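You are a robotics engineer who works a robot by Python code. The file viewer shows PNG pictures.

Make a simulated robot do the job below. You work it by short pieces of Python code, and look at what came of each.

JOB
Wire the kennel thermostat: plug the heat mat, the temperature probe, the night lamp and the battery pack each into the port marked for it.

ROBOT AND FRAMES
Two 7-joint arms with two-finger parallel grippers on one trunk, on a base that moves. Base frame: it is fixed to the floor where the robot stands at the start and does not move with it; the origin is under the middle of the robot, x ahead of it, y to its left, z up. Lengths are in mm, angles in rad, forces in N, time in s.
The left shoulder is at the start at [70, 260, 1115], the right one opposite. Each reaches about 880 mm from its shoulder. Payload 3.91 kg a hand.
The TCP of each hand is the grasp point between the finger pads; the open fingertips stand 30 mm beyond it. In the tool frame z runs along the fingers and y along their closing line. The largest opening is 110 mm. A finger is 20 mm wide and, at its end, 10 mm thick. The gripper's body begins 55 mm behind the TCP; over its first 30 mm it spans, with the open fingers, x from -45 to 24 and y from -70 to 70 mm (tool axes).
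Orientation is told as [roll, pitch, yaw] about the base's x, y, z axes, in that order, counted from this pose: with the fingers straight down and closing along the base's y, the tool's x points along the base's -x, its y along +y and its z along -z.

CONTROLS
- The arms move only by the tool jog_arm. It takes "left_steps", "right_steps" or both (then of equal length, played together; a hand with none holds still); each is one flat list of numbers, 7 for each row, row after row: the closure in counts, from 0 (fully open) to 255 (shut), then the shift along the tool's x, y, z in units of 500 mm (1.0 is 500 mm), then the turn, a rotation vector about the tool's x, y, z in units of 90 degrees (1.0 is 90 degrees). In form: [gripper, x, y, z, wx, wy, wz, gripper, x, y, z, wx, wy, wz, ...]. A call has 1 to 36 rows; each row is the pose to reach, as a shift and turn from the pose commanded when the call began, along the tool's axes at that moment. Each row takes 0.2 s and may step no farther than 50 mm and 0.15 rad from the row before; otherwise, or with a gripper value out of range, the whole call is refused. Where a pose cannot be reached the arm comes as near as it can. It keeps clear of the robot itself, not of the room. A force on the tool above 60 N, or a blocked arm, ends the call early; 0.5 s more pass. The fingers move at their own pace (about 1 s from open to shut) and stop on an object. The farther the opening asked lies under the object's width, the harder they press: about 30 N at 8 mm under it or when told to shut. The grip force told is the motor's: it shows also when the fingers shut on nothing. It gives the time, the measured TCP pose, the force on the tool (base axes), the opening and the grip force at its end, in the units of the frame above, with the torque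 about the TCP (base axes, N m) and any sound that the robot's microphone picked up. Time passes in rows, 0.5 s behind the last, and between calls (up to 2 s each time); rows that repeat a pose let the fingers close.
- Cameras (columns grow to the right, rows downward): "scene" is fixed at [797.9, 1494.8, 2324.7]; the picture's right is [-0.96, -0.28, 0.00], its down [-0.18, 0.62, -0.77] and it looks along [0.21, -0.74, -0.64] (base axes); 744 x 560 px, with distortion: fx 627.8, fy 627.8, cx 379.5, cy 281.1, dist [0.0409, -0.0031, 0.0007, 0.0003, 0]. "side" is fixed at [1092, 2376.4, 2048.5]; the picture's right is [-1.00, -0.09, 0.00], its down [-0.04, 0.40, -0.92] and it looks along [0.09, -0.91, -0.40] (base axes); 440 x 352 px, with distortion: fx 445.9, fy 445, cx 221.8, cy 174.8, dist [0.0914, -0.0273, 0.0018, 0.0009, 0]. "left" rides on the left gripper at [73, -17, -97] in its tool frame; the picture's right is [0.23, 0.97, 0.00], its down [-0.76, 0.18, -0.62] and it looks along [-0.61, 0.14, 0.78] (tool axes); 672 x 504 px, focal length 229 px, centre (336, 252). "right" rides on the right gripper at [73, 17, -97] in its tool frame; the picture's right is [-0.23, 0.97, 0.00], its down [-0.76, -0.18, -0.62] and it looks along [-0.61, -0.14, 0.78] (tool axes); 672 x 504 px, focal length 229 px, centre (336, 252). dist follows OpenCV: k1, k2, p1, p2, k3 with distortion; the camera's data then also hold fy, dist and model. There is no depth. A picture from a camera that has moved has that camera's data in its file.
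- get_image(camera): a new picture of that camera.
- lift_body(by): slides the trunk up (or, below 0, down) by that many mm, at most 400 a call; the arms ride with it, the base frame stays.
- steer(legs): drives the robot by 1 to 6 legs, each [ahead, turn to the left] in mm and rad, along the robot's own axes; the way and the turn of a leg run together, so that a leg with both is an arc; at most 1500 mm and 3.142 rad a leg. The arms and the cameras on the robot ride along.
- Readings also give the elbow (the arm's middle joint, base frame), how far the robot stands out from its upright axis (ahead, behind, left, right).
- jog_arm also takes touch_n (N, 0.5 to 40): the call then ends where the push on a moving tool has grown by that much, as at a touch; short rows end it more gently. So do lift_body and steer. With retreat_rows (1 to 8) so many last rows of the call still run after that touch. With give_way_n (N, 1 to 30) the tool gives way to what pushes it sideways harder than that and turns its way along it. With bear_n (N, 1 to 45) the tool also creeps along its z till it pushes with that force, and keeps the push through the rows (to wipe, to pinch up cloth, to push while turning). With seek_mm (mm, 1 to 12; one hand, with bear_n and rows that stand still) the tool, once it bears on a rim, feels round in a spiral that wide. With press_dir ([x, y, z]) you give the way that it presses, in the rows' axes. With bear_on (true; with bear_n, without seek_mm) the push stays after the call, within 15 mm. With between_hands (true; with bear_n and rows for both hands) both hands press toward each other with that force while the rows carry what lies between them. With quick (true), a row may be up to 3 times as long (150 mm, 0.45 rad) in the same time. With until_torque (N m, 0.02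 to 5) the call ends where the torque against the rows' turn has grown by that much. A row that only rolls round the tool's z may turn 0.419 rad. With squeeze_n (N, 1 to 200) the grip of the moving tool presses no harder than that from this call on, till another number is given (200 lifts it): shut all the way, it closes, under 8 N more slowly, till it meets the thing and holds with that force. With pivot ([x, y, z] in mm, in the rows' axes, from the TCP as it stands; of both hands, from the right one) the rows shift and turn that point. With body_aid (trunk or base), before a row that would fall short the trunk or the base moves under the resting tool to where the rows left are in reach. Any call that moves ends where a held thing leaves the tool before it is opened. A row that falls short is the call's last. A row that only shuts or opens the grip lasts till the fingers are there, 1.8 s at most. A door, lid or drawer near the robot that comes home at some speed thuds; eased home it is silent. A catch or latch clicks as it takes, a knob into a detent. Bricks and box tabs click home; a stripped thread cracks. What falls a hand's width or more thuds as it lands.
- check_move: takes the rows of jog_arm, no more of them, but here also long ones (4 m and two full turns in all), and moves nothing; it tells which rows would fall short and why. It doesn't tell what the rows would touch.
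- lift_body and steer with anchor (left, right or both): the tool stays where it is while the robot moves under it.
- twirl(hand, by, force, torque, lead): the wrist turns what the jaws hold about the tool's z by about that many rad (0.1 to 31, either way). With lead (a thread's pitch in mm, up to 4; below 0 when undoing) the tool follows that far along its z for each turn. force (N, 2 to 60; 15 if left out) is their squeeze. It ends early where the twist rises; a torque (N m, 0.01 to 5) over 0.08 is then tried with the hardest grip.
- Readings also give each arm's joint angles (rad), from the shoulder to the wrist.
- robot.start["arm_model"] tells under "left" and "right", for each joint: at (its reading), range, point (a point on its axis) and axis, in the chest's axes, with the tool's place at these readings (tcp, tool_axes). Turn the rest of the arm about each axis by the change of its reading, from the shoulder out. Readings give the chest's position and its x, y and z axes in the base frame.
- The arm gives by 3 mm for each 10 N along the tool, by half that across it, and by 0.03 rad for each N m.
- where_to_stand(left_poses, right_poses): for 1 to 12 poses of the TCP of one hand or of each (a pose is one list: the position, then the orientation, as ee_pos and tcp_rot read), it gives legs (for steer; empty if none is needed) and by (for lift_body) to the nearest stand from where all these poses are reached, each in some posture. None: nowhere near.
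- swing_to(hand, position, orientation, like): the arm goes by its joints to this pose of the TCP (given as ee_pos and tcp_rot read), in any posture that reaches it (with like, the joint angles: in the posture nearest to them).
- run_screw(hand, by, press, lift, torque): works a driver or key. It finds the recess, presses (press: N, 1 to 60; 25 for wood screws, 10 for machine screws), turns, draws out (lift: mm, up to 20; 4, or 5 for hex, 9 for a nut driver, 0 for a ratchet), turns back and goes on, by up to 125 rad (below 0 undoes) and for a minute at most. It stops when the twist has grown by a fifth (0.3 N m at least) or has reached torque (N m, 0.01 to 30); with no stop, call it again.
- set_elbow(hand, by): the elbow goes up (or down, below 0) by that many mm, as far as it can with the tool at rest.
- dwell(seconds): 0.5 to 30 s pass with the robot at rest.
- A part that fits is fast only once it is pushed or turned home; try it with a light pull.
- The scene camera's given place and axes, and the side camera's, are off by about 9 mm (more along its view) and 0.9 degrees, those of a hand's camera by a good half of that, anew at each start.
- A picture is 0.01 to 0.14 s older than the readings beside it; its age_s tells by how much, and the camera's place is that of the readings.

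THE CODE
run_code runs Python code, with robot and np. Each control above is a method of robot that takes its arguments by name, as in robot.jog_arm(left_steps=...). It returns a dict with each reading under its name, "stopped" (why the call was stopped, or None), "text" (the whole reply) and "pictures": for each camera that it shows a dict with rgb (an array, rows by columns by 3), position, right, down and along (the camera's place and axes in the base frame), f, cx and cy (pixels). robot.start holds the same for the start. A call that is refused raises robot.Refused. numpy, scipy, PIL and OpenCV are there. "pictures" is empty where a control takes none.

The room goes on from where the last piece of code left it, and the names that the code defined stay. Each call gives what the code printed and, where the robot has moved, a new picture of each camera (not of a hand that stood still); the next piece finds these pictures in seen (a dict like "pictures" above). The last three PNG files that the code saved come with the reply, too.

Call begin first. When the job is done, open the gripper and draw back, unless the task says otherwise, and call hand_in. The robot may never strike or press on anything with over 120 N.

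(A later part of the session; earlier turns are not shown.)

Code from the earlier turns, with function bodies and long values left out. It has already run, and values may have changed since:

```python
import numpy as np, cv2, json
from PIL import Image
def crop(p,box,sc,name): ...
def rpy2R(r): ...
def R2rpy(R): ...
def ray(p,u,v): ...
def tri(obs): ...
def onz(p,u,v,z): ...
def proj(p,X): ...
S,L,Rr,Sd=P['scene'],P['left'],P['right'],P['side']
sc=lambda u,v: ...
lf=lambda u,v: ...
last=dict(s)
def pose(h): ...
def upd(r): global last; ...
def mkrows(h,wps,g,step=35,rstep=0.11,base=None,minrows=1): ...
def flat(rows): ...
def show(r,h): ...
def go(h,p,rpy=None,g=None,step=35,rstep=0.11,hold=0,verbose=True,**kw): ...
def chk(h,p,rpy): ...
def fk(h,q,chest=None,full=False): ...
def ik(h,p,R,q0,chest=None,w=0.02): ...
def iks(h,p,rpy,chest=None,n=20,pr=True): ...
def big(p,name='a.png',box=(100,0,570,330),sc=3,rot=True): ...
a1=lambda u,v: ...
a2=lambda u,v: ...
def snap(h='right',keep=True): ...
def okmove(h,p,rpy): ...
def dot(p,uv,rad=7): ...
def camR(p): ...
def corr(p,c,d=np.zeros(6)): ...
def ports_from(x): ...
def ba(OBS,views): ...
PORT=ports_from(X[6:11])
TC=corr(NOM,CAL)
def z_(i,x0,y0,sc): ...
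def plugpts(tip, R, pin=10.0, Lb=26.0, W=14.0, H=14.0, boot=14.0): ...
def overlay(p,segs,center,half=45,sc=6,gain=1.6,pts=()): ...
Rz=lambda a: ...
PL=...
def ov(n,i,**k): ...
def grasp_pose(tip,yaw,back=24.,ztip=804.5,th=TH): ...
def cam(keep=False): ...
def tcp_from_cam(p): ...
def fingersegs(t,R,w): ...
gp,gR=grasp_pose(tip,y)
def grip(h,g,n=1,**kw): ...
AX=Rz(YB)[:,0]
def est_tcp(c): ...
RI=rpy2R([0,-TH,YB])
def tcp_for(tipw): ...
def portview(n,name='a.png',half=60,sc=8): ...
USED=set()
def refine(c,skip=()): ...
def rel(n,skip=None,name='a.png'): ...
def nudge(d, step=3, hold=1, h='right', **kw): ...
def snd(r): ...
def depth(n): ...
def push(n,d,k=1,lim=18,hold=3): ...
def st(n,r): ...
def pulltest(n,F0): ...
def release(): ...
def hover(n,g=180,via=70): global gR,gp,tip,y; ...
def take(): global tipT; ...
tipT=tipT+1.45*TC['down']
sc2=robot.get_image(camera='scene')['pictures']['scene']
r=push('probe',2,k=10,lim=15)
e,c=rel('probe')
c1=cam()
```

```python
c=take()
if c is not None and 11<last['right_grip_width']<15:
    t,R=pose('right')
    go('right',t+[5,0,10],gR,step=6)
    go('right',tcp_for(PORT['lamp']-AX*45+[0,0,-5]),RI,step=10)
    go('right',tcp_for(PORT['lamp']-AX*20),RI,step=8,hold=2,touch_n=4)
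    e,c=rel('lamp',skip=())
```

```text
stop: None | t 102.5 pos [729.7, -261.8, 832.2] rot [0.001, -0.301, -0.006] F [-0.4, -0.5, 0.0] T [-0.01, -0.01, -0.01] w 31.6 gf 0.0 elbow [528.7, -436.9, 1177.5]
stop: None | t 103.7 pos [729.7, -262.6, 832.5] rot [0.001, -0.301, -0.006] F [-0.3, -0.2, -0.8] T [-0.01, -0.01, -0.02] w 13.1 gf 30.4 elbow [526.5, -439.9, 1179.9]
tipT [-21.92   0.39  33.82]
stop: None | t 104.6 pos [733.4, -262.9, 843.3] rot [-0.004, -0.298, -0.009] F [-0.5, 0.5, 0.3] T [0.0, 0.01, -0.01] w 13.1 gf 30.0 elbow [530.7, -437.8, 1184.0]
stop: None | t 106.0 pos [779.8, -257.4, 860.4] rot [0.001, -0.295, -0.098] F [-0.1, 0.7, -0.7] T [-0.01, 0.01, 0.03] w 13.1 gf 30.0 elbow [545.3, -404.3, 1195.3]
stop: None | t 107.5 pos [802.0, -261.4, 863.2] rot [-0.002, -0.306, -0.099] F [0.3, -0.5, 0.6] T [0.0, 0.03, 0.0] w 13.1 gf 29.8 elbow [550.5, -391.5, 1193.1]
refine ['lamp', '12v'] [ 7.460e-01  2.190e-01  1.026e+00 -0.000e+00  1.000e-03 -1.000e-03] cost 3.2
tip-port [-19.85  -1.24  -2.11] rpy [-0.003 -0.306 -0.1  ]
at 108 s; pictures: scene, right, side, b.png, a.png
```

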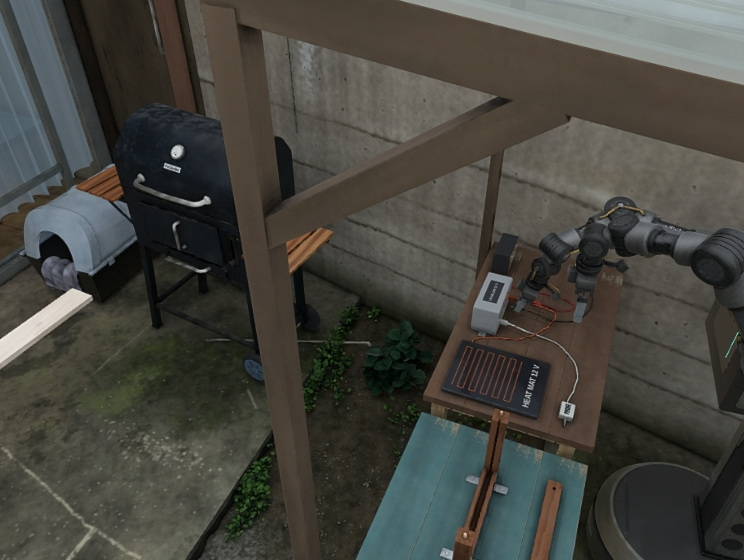

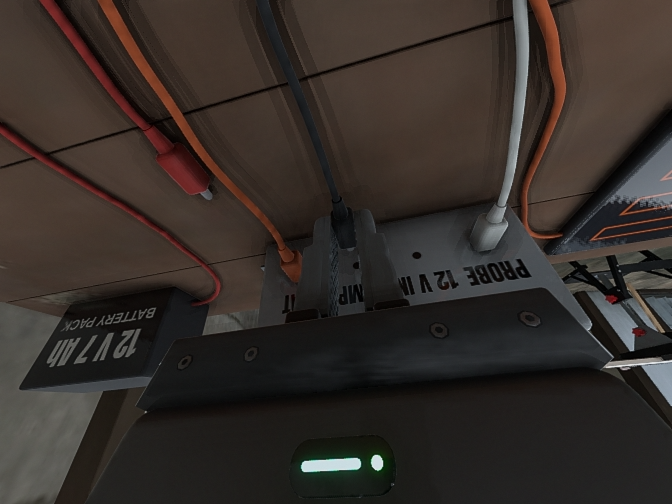

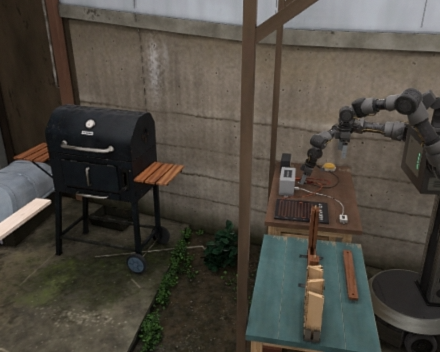

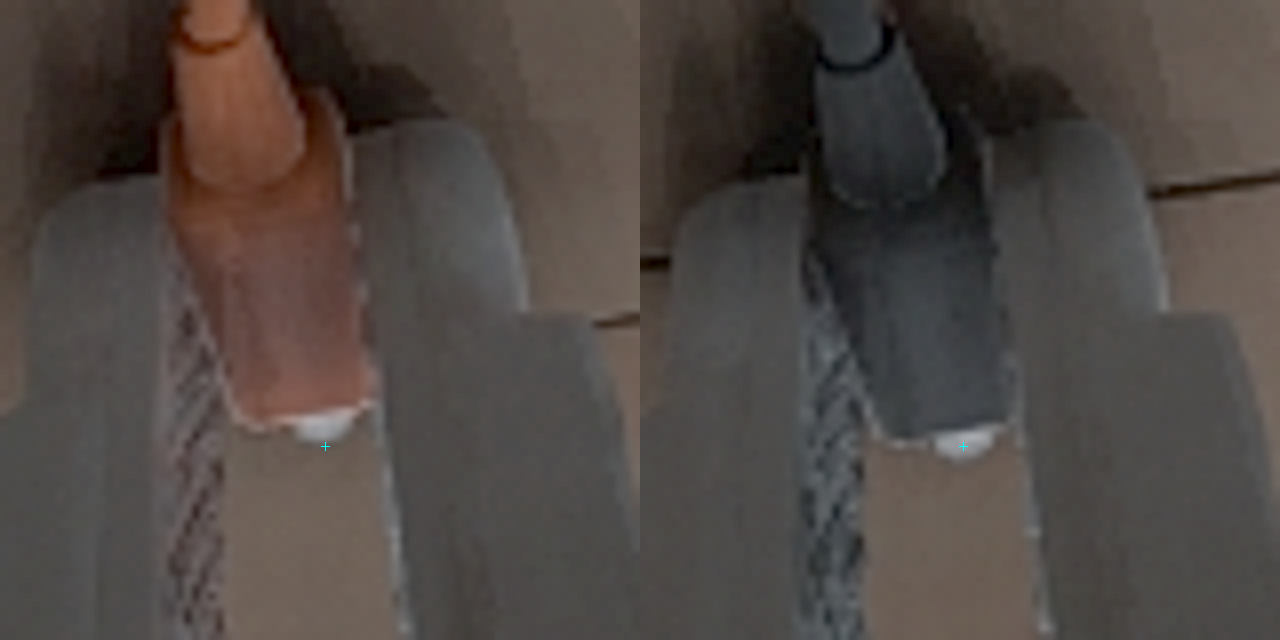

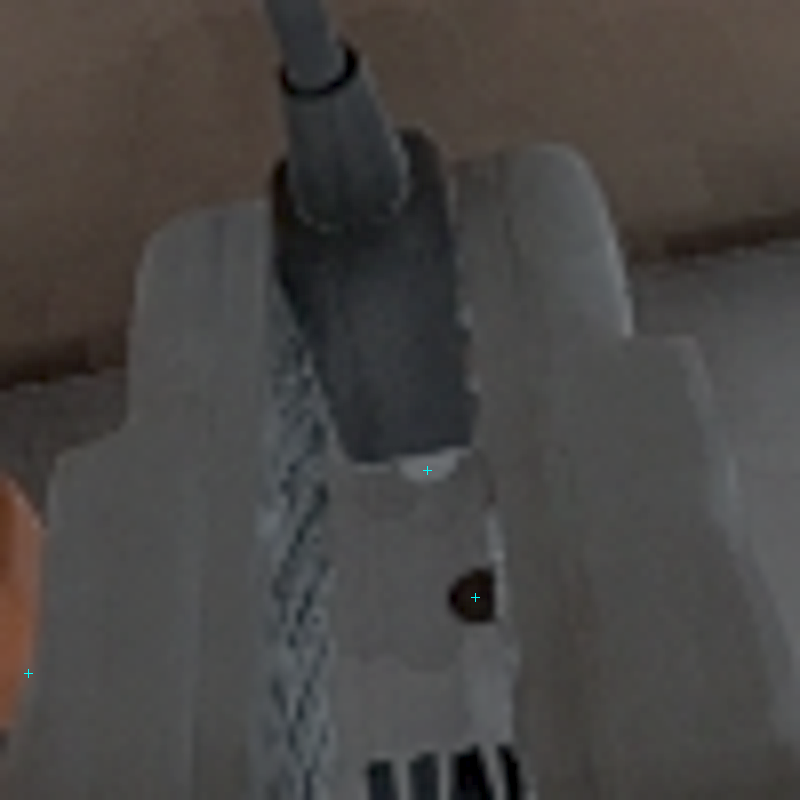

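```python
tipT=tipT+1.7*TC['down'];tipT[1]=0;print(tipT)
e,c=rel('lamp',skip=('lamp',),name='b.png')
nudge(np.array([-6,-0.3,0.8])-e,step=4,hold=2,touch_n=3)
e,c=rel('lamp',skip=())
```

```text
[-23.21540628   0.          32.77126696]
refine ['12v'] [ 0.267  0.15  -0.096 -0.     0.     0.   ] cost 0.1
tip-port [-19.99  -1.56  -0.18] rpy [-0.002 -0.306 -0.1  ]
stop: None | t 109.0 pos [817.3, -260.1, 865.0] rot [-0.002, -0.306, -0.099] F [-0.3, 0.4, 0.3] T [0.01, -0.02, 0.0] w 13.1 gf 30.5 elbow [555.3, -380.5, 1194.4]
refine ['lamp', '12v'] [-1.314  0.262 -0.685 -0.    -0.002 -0.   ] cost 3.3
tip-port [-5.38 -0.19  1.31] rpy [-0.005 -0.306 -0.098]
at 109 s; pictures: scene, right, side, b.png, a.png
```

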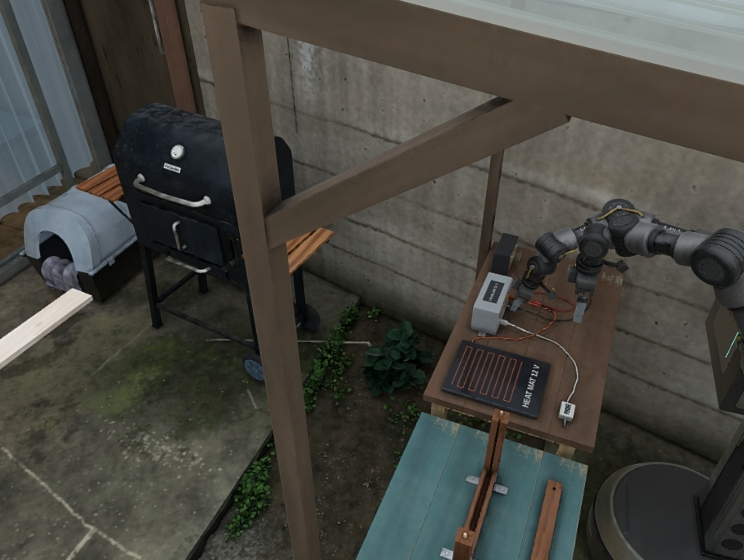

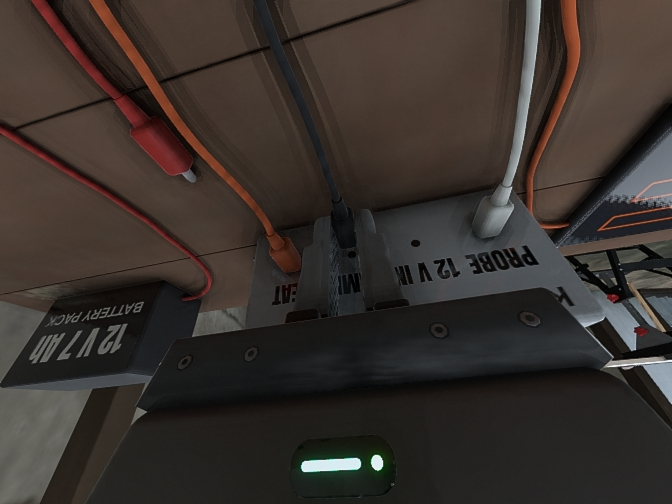

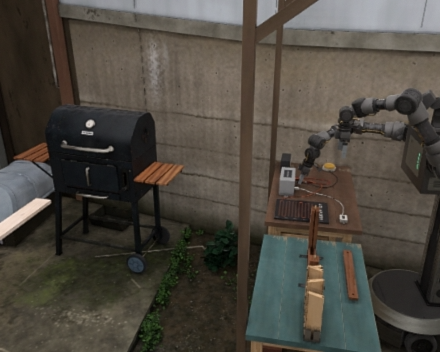

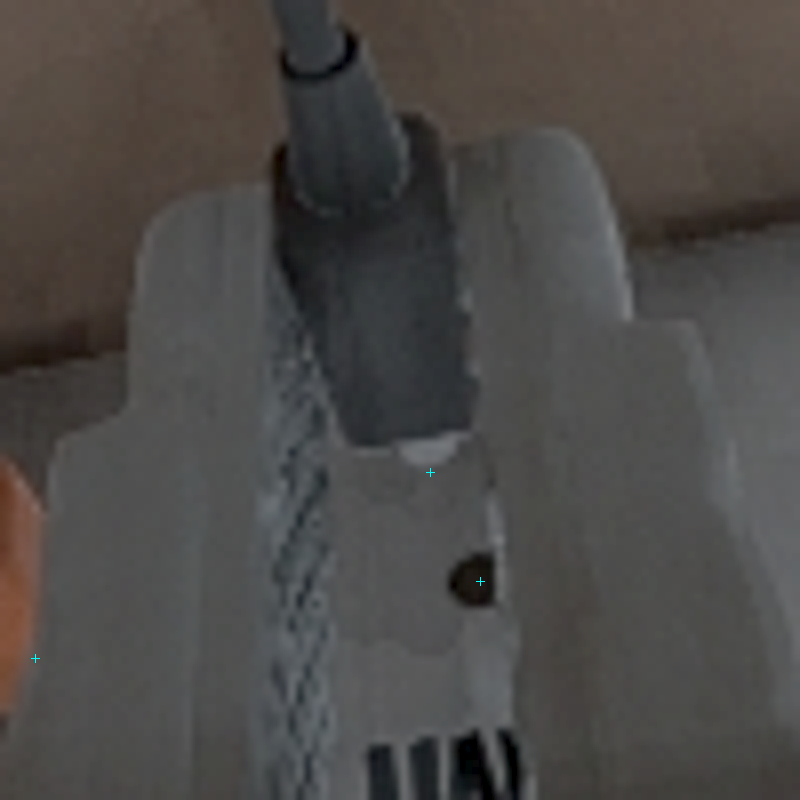

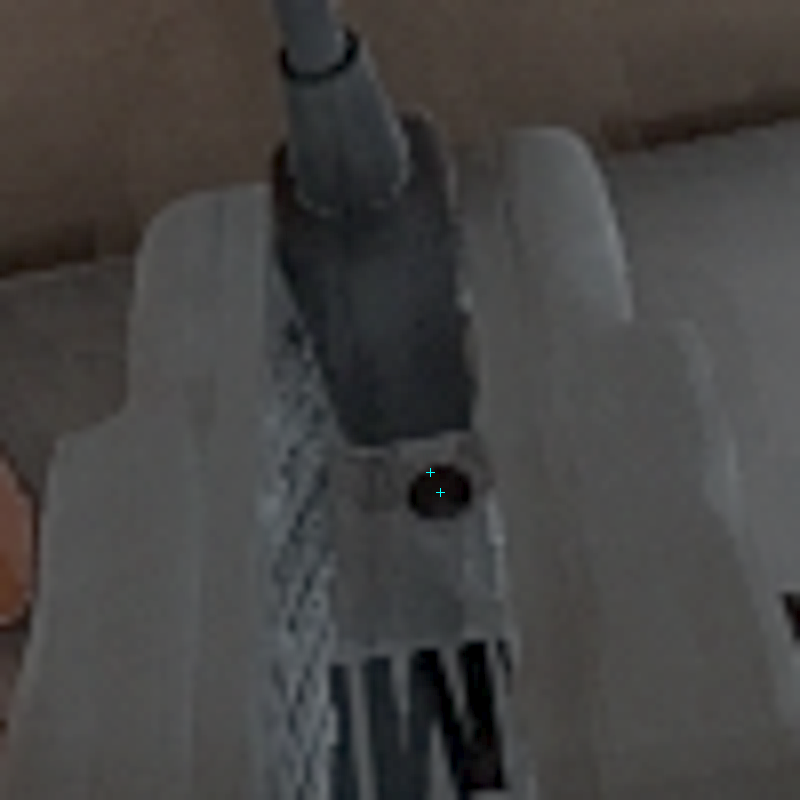

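```python
r=nudge([9,0,-0.3],step=1,hold=3,touch_n=4);st('lamp',r)
e,c=rel('lamp')
```

```text
stop: stopped in row 8 (right hand): the force on the tool changed by as much as was asked; the commanded pose now lies on the row's line, as far along as the tool got | t 111.1 pos [822.2, -260.4, 864.6] rot [-0.002, -0.307, -0.099] F [-0.1, -0.7, 0.2] T [0.0, -0.04, 0.01] w 13.1 gf 30.1 elbow [553.0, -377.1, 1193.2]
[-0.4  1.7  0.9] F [-0.  -0.7  0.2] stopped in row 8 (right hand): the force on the tool changed by as much as was asked; the commanded pose now lies on the row's line, as far along as the tool got []
refine ['12v'] [-1.001e+00  1.155e+00  4.140e-01 -2.000e-03 -1.000e-03  0.000e+00] cost 3.2
tip-port [1.18 0.23 0.73] rpy [-0.003 -0.307 -0.1  ]
at 111 s; pictures: scene, right, side, a.png
```

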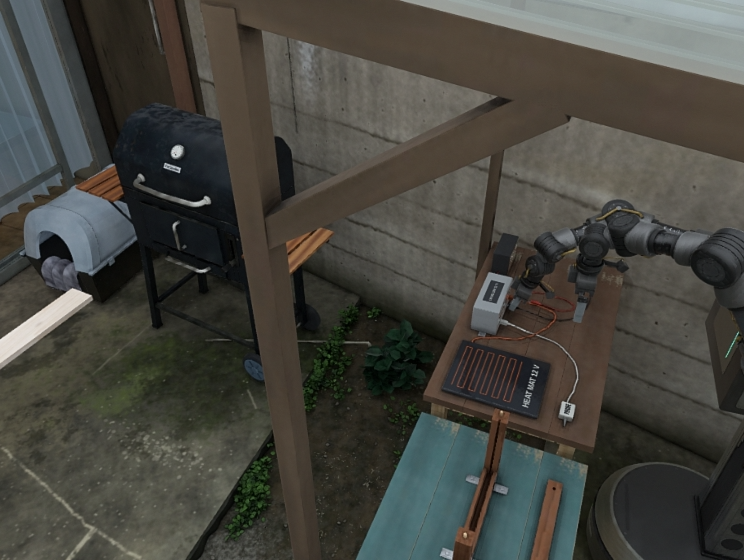

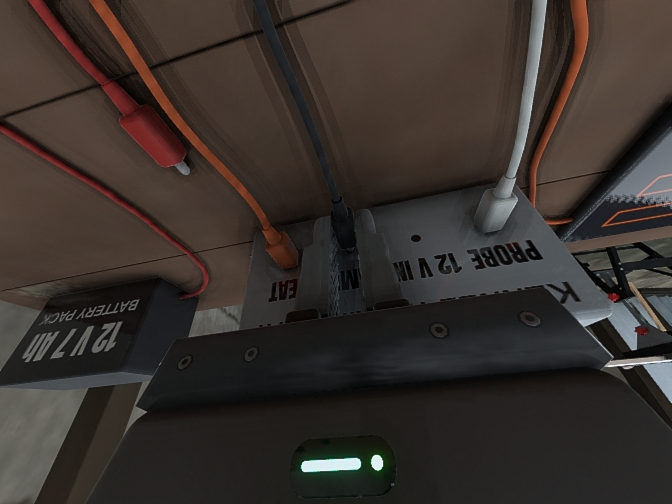

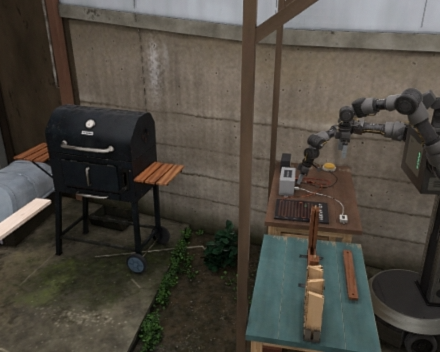

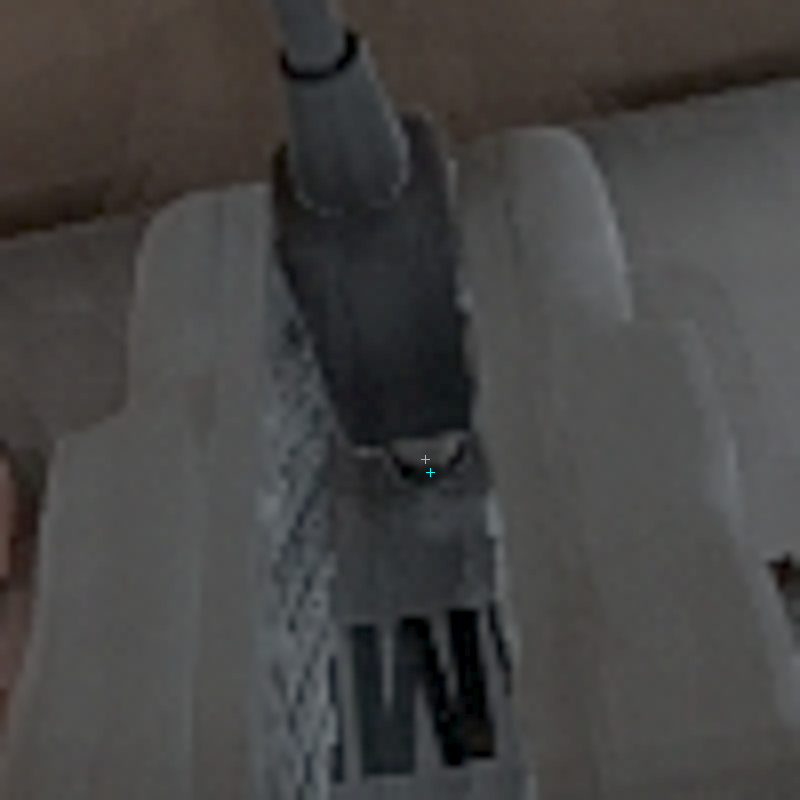

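```python
r=push('lamp',2,k=11,lim=15)
e,c=rel('lamp')
```

```text
[1.6 1.3 1.4] F [-1.8 -1.9  3.2] T [-0.04, -0.03, -0.04] None []
[2.4 1.3 1.2] F [-3.4 -2.   2.8] T [-0.08, -0.01, -0.05] None []
[5.2 0.8 1.7] F [-5.2 -1.4  1.6] T [-0.04, 0.07, -0.03] None []
[4.9 0.2 2.1] F [-7.6 -2.4  3.3] T [-0.02, 0.1, -0.03] None []
[6.6 2.  0.6] F [-9.6 -1.8  3.5] T [-0.04, 0.14, -0.05] None []
[10.4 -0.7  1.4] F [-7.7 -1.3  3.4] T [-0.04, 0.1, -0.02] None ['heard: snap']
[10.3  0.2  1.5] F [-11.   -1.7   3.6] T [-0.03, 0.18, -0.07] None []
[10.3  0.1  1.4] F [-15.5  -0.3   3.3] T [0.05, 0.23, 0.03] None []
refine ['12v'] [-1.211e+00 -4.620e-01  3.820e-01  1.000e-03 -2.000e-03 -0.000e+00] cost 2.3
tip-port [10.61 -0.36  1.32] rpy [-0.006 -0.29  -0.102]
at 120 s; pictures: scene, right, side, a.png
```

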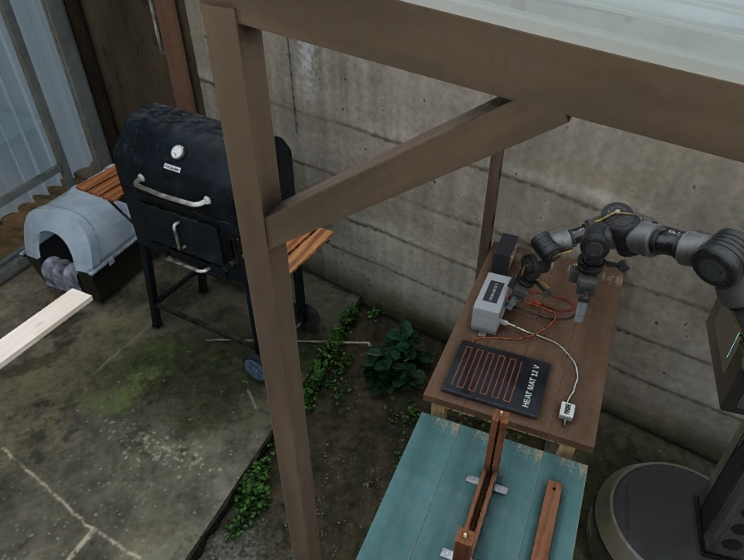

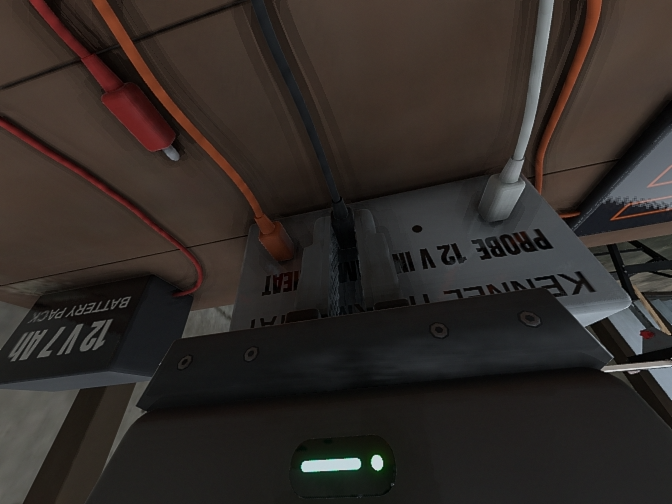

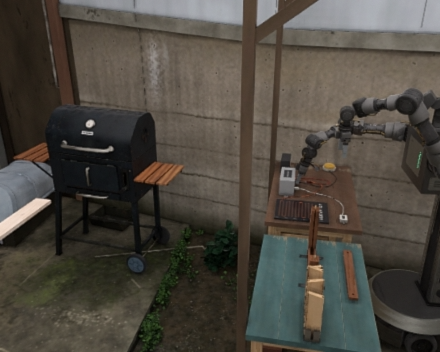

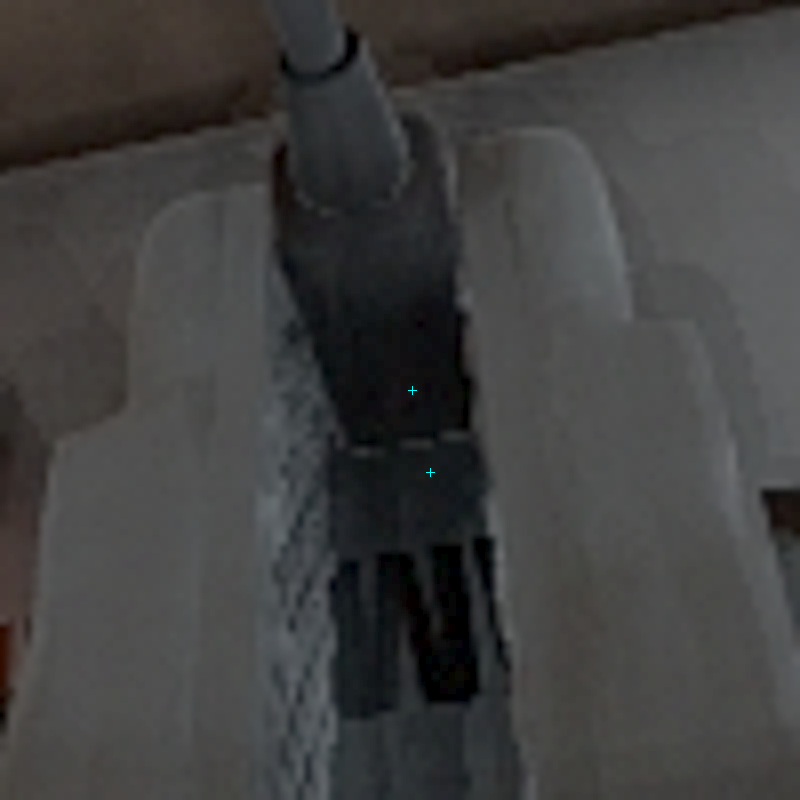

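```python
pulltest('lamp',15.5)
USED.add('lamp')
release()
go('right',[770,-280,930],[0,-0.2,-0.05],g=190,hold=2)
c1=cam();big(c1,'b.png',box=(130,0,570,330),sc=3)
t,y=PL['red'];tip=t+Rz(y)@[2,0,0];gp,gR=grasp_pose(tip,y)
go('right',gp+[0,0,65],gR,hold=2)
c2=cam();big(c2,'c.png',box=(130,0,570,330),sc=3)
```

```text
[10.3  0.1  1.5] F [-2.4 -1.8  3.1] None []
[10.2  0.1  1.5] F [-0.2 -0.6  3.2] None []
[10.2  0.2  1.5] F [ 2.5 -1.9  3. ] None []
[10.2  0.1  1.5] F [-2.2 -1.7  3.3] None []
stop: None | t 125.7 pos [833.1, -262.1, 865.4] rot [-0.001, -0.302, -0.105] F [0.1, -0.5, 0.0] T [0.03, -0.01, 0.0] w 27.9 gf 0.1 elbow [561.5, -366.8, 1187.6]
stop: None | t 127.1 pos [819.4, -261.3, 902.2] rot [-0.001, -0.302, -0.105] F [-0.1, -1.2, 0.6] T [0.01, 0.03, 0.03] w 27.9 gf 0.0 elbow [555.4, -381.6, 1211.6]
stop: None | t 128.3 pos [771.1, -281.1, 928.4] rot [-0.002, -0.198, -0.051] F [-0.4, -0.6, 0.8] T [0.01, -0.01, -0.01] w 27.9 gf 0.0 elbow [535.4, -418.9, 1233.6]
stop: None | t 129.3 pos [743.7, -340.0, 901.3] rot [0.001, -0.304, -0.089] F [0.8, -0.1, 0.6] T [0.02, 0.02, -0.03] w 27.9 gf 0.0 elbow [495.2, -484.9, 1212.7]
at 129 s; pictures: scene, right, side, b.png, c.png
```

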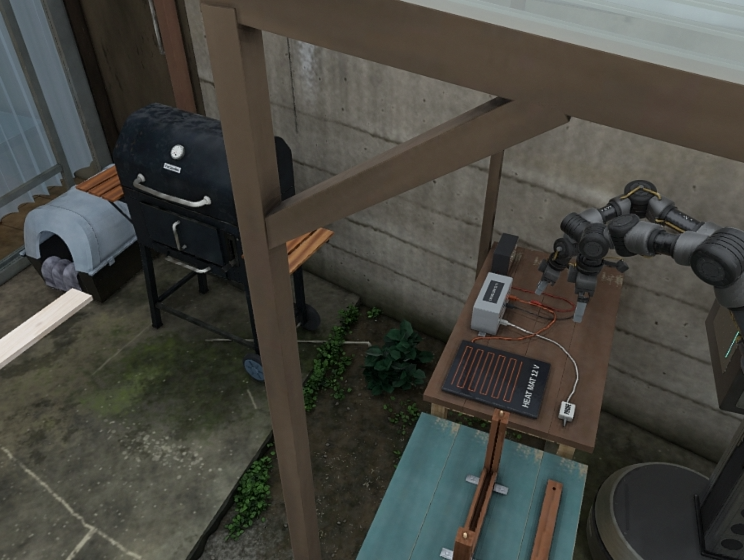

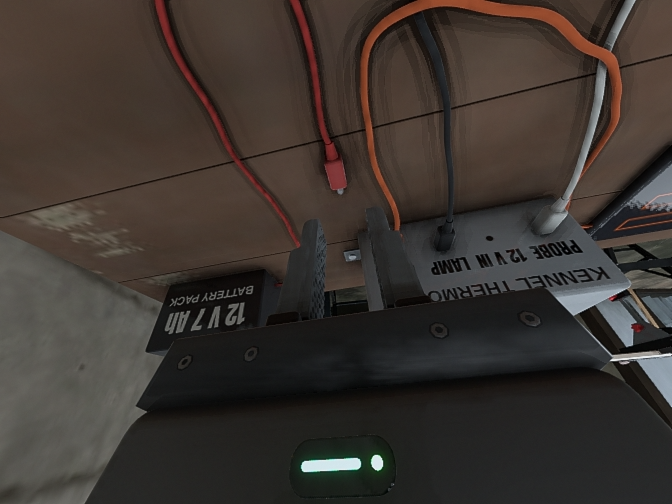

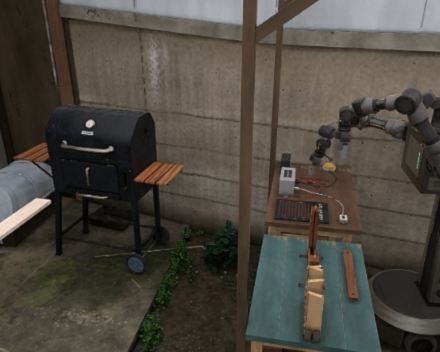

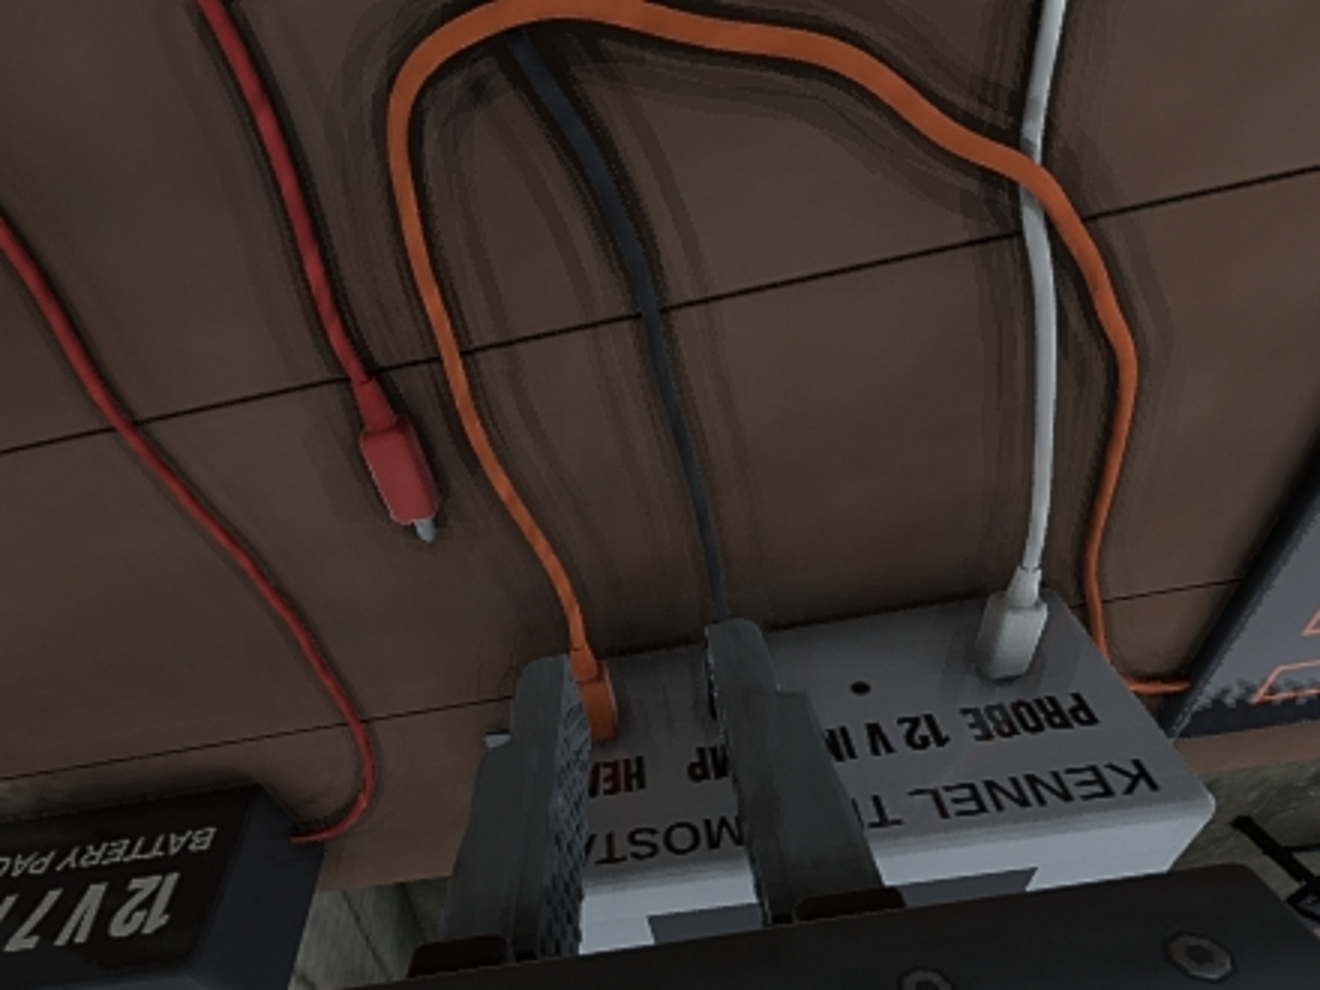

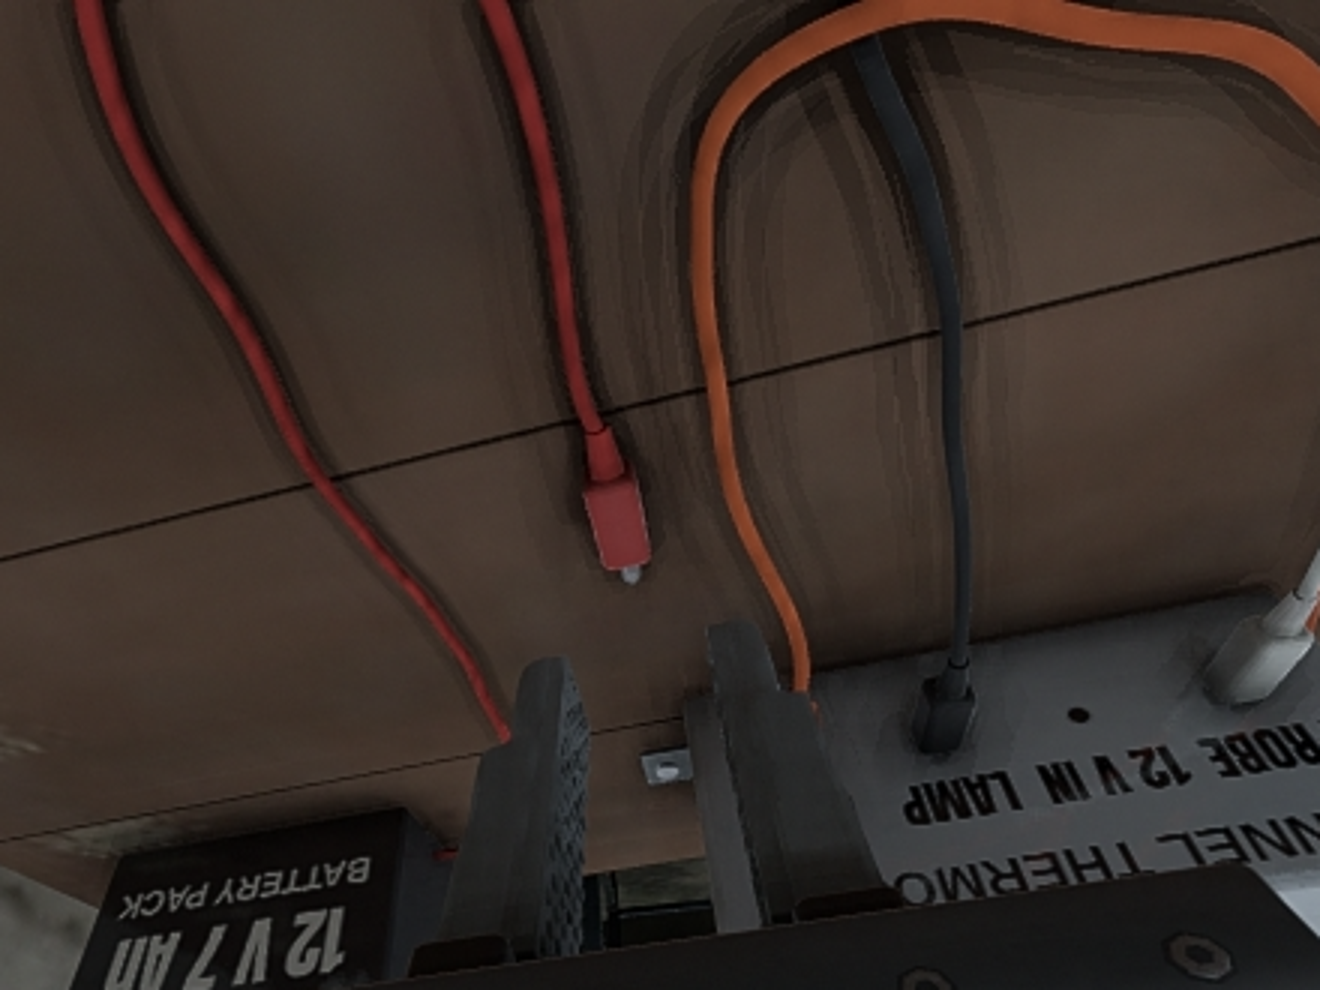

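```python
def orange_curve(c,ur,vr):
    im=c['rgb'].astype(float);m=(im[...,0]>90)&(im[...,0]>1.5*im[...,1])&(im[...,1]>1.25*im[...,2])
    out=[]
    for v in range(*vr):
        us=np.nonzero(m[v,ur[0]:ur[1]])[0]
        if len(us)>=2: out.append((us.mean()+ur[0],v))
    return np.array(out)
k1=orange_curve(c1,(255,335),(40,212));k2=orange_curve(c2,(355,405),(55,226))
for u,v in k1[::14]:
    best=min((tri([(c1,u,v),(c2,*q)]) for q in k2),key=lambda a:a[1][0]);print(best)
print(gp)
```

```text
(array([ 688.9, -304.9,  812.1]), [1.3, 1.3])
(array([ 694. , -307.3,  811.1]), [0.1, 0.1])
(array([ 701.1, -309.1,  811.4]), [0.1, 0.1])
(array([ 708.4, -310.5,  812.8]), [0.0, 0.0])
(array([ 716.4, -311.4,  814.2]), [0.1, 0.1])
(array([ 724.9, -311.5,  816.7]), [0.1, 0.1])
(array([ 733.7, -312.2,  819.6]), [0.0, 0.0])
(array([ 743.8, -313.1,  820.5]), [0.1, 0.1])
(array([ 754.7, -312.7,  822.5]), [0.0, 0.0])
(array([ 765.9, -310.5,  826.4]), [0.1, 0.1])
(array([ 780.2, -307.4,  827.3]), [0.1, 0.1])
(array([ 793.5, -304.6,  831.6]), [0.0, 0.0])
(array([ 805.5, -304.4,  837.5]), [0.1, 0.1])
[ 746.38249186 -342.88001001  833.16009467]
at 129 s; pictures: none, as the robot has not moved
```

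```python
c=hover('red',g=198,via=50)
gp=gp+[0,-0.7,0]
c=take()
```

```text
stop: None | t 130.2 pos [747.7, -341.4, 880.8] rot [0.0, -0.305, -0.103] F [-0.4, 0.5, -0.3] T [0.0, 0.01, 0.03] w 24.9 gf 0.1 elbow [497.2, -478.4, 1202.3]
stop: None | t 131.5 pos [747.5, -345.3, 856.6] rot [-0.004, -0.295, -0.103] F [-0.4, -0.6, -1.0] T [-0.03, -0.02, 0.02] w 24.9 gf 0.1 elbow [502.0, -477.3, 1194.3]
stop: None | t 133.1 pos [745.4, -343.5, 831.9] rot [0.008, -0.298, -0.099] F [0.0, 0.4, -0.2] T [-0.02, 0.0, 0.01] w 24.9 gf 0.1 elbow [500.5, -477.6, 1179.8]
stop: None | t 134.1 pos [746.5, -343.6, 834.3] rot [0.009, -0.298, -0.099] F [0.7, 0.5, -0.2] T [-0.03, -0.03, 0.0] w 13.0 gf 29.8 elbow [501.0, -475.7, 1179.4]
tipT [-23.44   0.27  35.65]
at 134 s; pictures: scene, right, side, a.png, b.png
```

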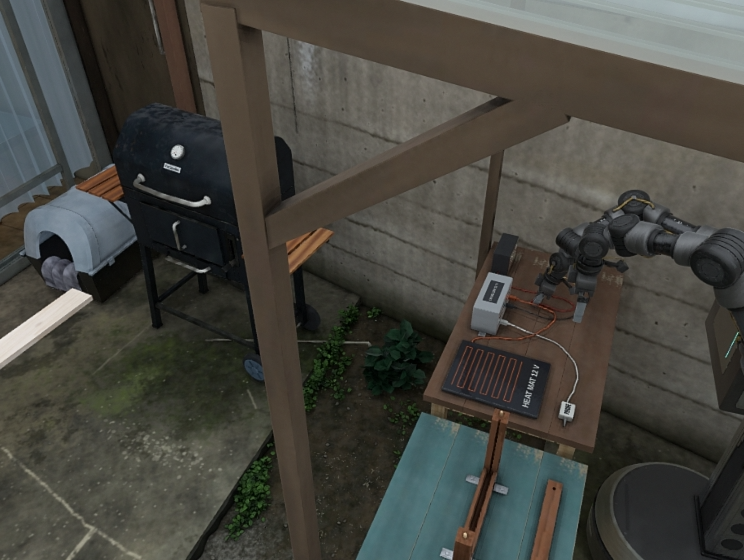

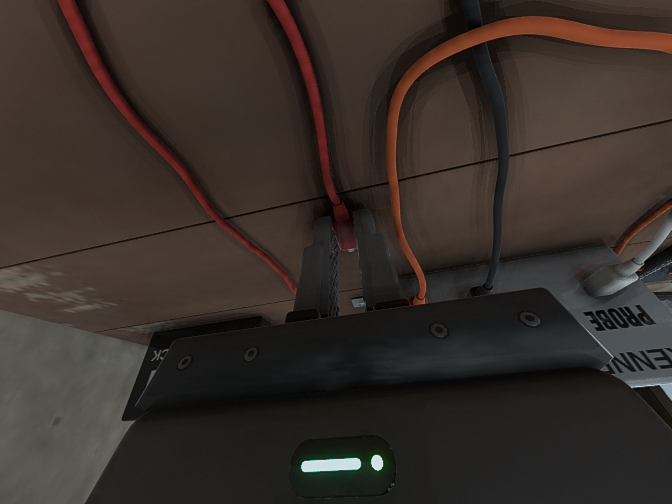

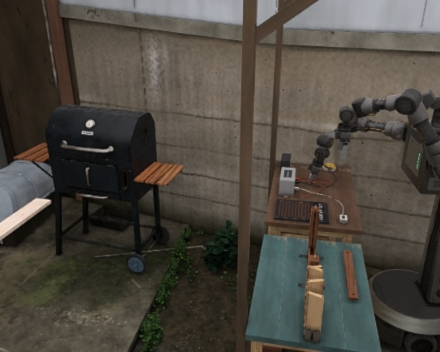

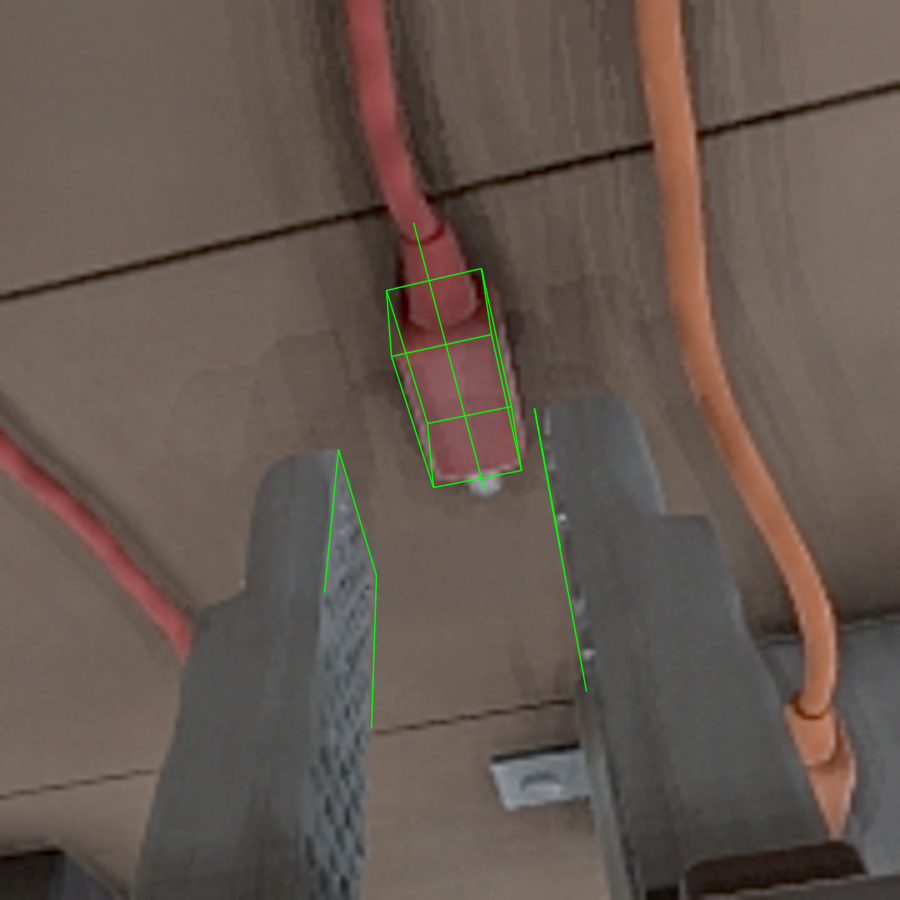

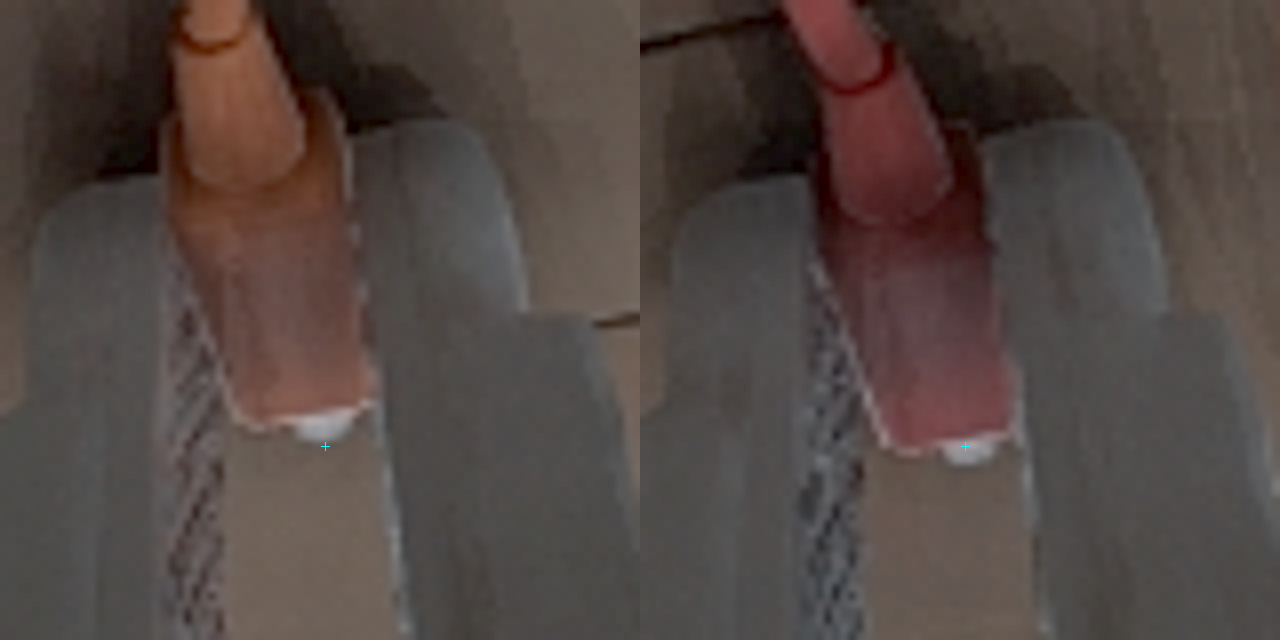

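```python
tipT=np.array([-24.1,0,33.15])
t,R=pose('right')
go('right',t+[0,-2,30],gR,step=8)
go('right',t+[10,0,72],gR,step=12)
go('right',tcp_for(PORT['12v']-AX*45+[0,0,40]),RI,step=10,hold=1)
go('right',tcp_for(PORT['12v']-AX*20+[0,0,1]),RI,step=7,hold=2,touch_n=4)
e,c=rel('12v',skip=())
```

```text
stop: None | t 135.4 pos [747.3, -345.6, 863.8] rot [-0.002, -0.302, -0.093] F [0.4, 0.6, 0.3] T [-0.03, -0.03, 0.03] w 13.0 gf 30.4 elbow [496.5, -481.3, 1196.5]
stop: None | t 136.6 pos [753.2, -342.5, 907.2] rot [-0.002, -0.302, -0.093] F [-0.1, 0.9, -0.8] T [0.01, -0.03, 0.01] w 13.0 gf 30.2 elbow [499.2, -479.9, 1215.8]
stop: None | t 139.9 pos [784.5, -212.2, 903.3] rot [-0.003, -0.302, -0.104] F [0.1, 0.0, 0.9] T [-0.02, -0.07, -0.01] w 13.0 gf 30.1 elbow [558.2, -375.2, 1216.5]
stop: None | t 142.4 pos [804.3, -214.5, 865.1] rot [0.009, -0.297, -0.103] F [0.4, 0.2, -0.5] T [0.0, -0.01, -0.02] w 13.0 gf 30.0 elbow [562.0, -360.4, 1189.4]
refine ['12v'] [ 0.662 -0.051 -0.056  0.     0.001 -0.   ] cost 0.6
tip-port [-21.45  -0.81   1.46] rpy [ 0.006 -0.298 -0.104]
at 142 s; pictures: scene, right, side, a.png
```

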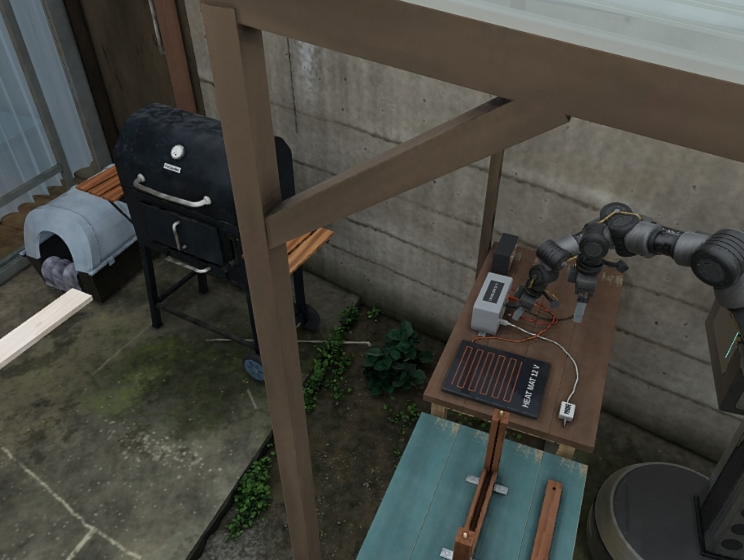

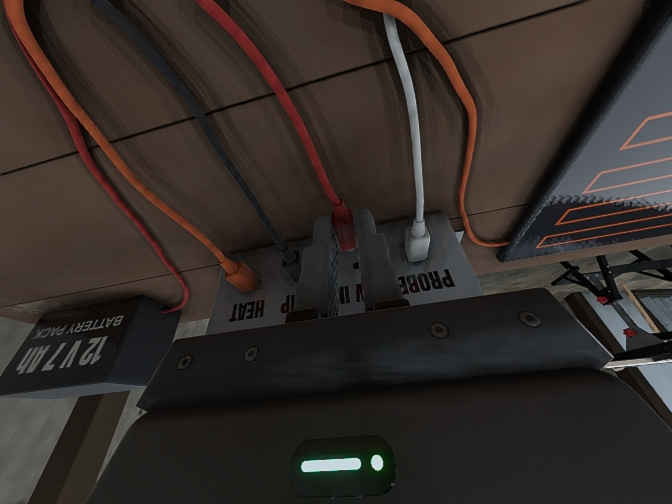

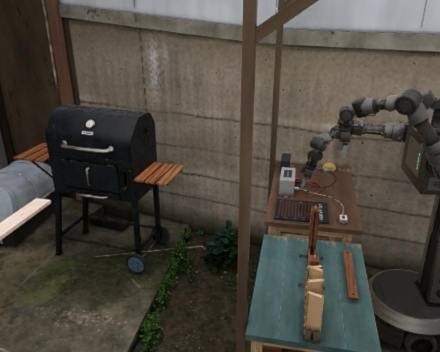

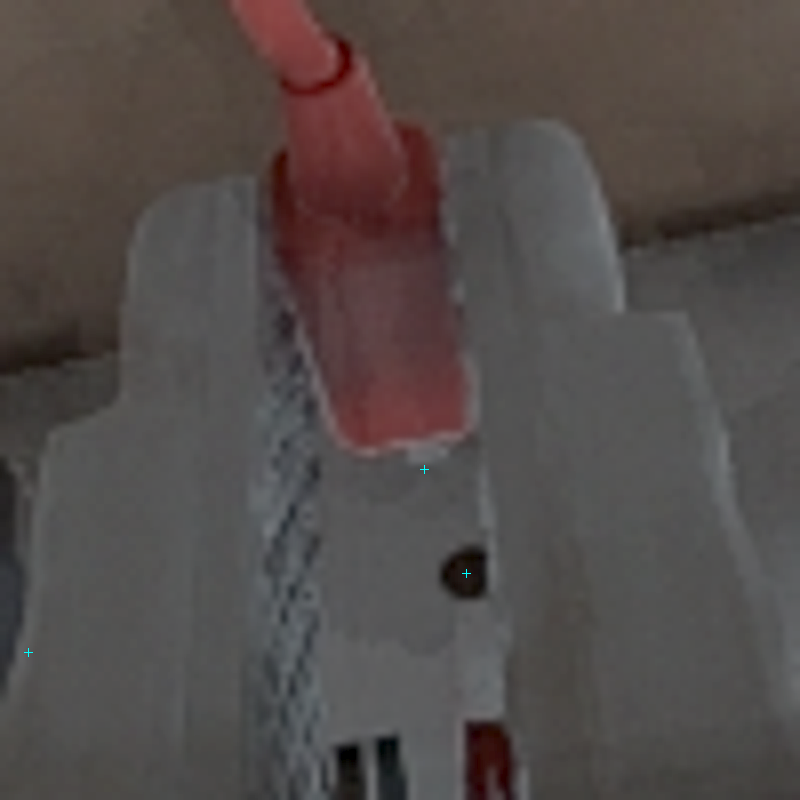

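```python
nudge(np.array([-6,-0.3,1.3])-e,step=4,hold=2,touch_n=3)
e,c=rel('12v',skip=())
```

```text
stop: None | t 143.7 pos [820.5, -215.3, 864.3] rot [0.009, -0.297, -0.103] F [-0.1, -0.2, -0.2] T [-0.04, 0.0, -0.02] w 13.0 gf 30.1 elbow [566.8, -350.1, 1184.1]
refine ['12v'] [-1.562e+00 -6.040e-01  1.170e-01  1.000e-03 -2.000e-03 -0.000e+00] cost 3.6
tip-port [-5.34 -0.3   1.1 ] rpy [ 0.005 -0.298 -0.105]
at 144 s; pictures: scene, right, side, a.png
```

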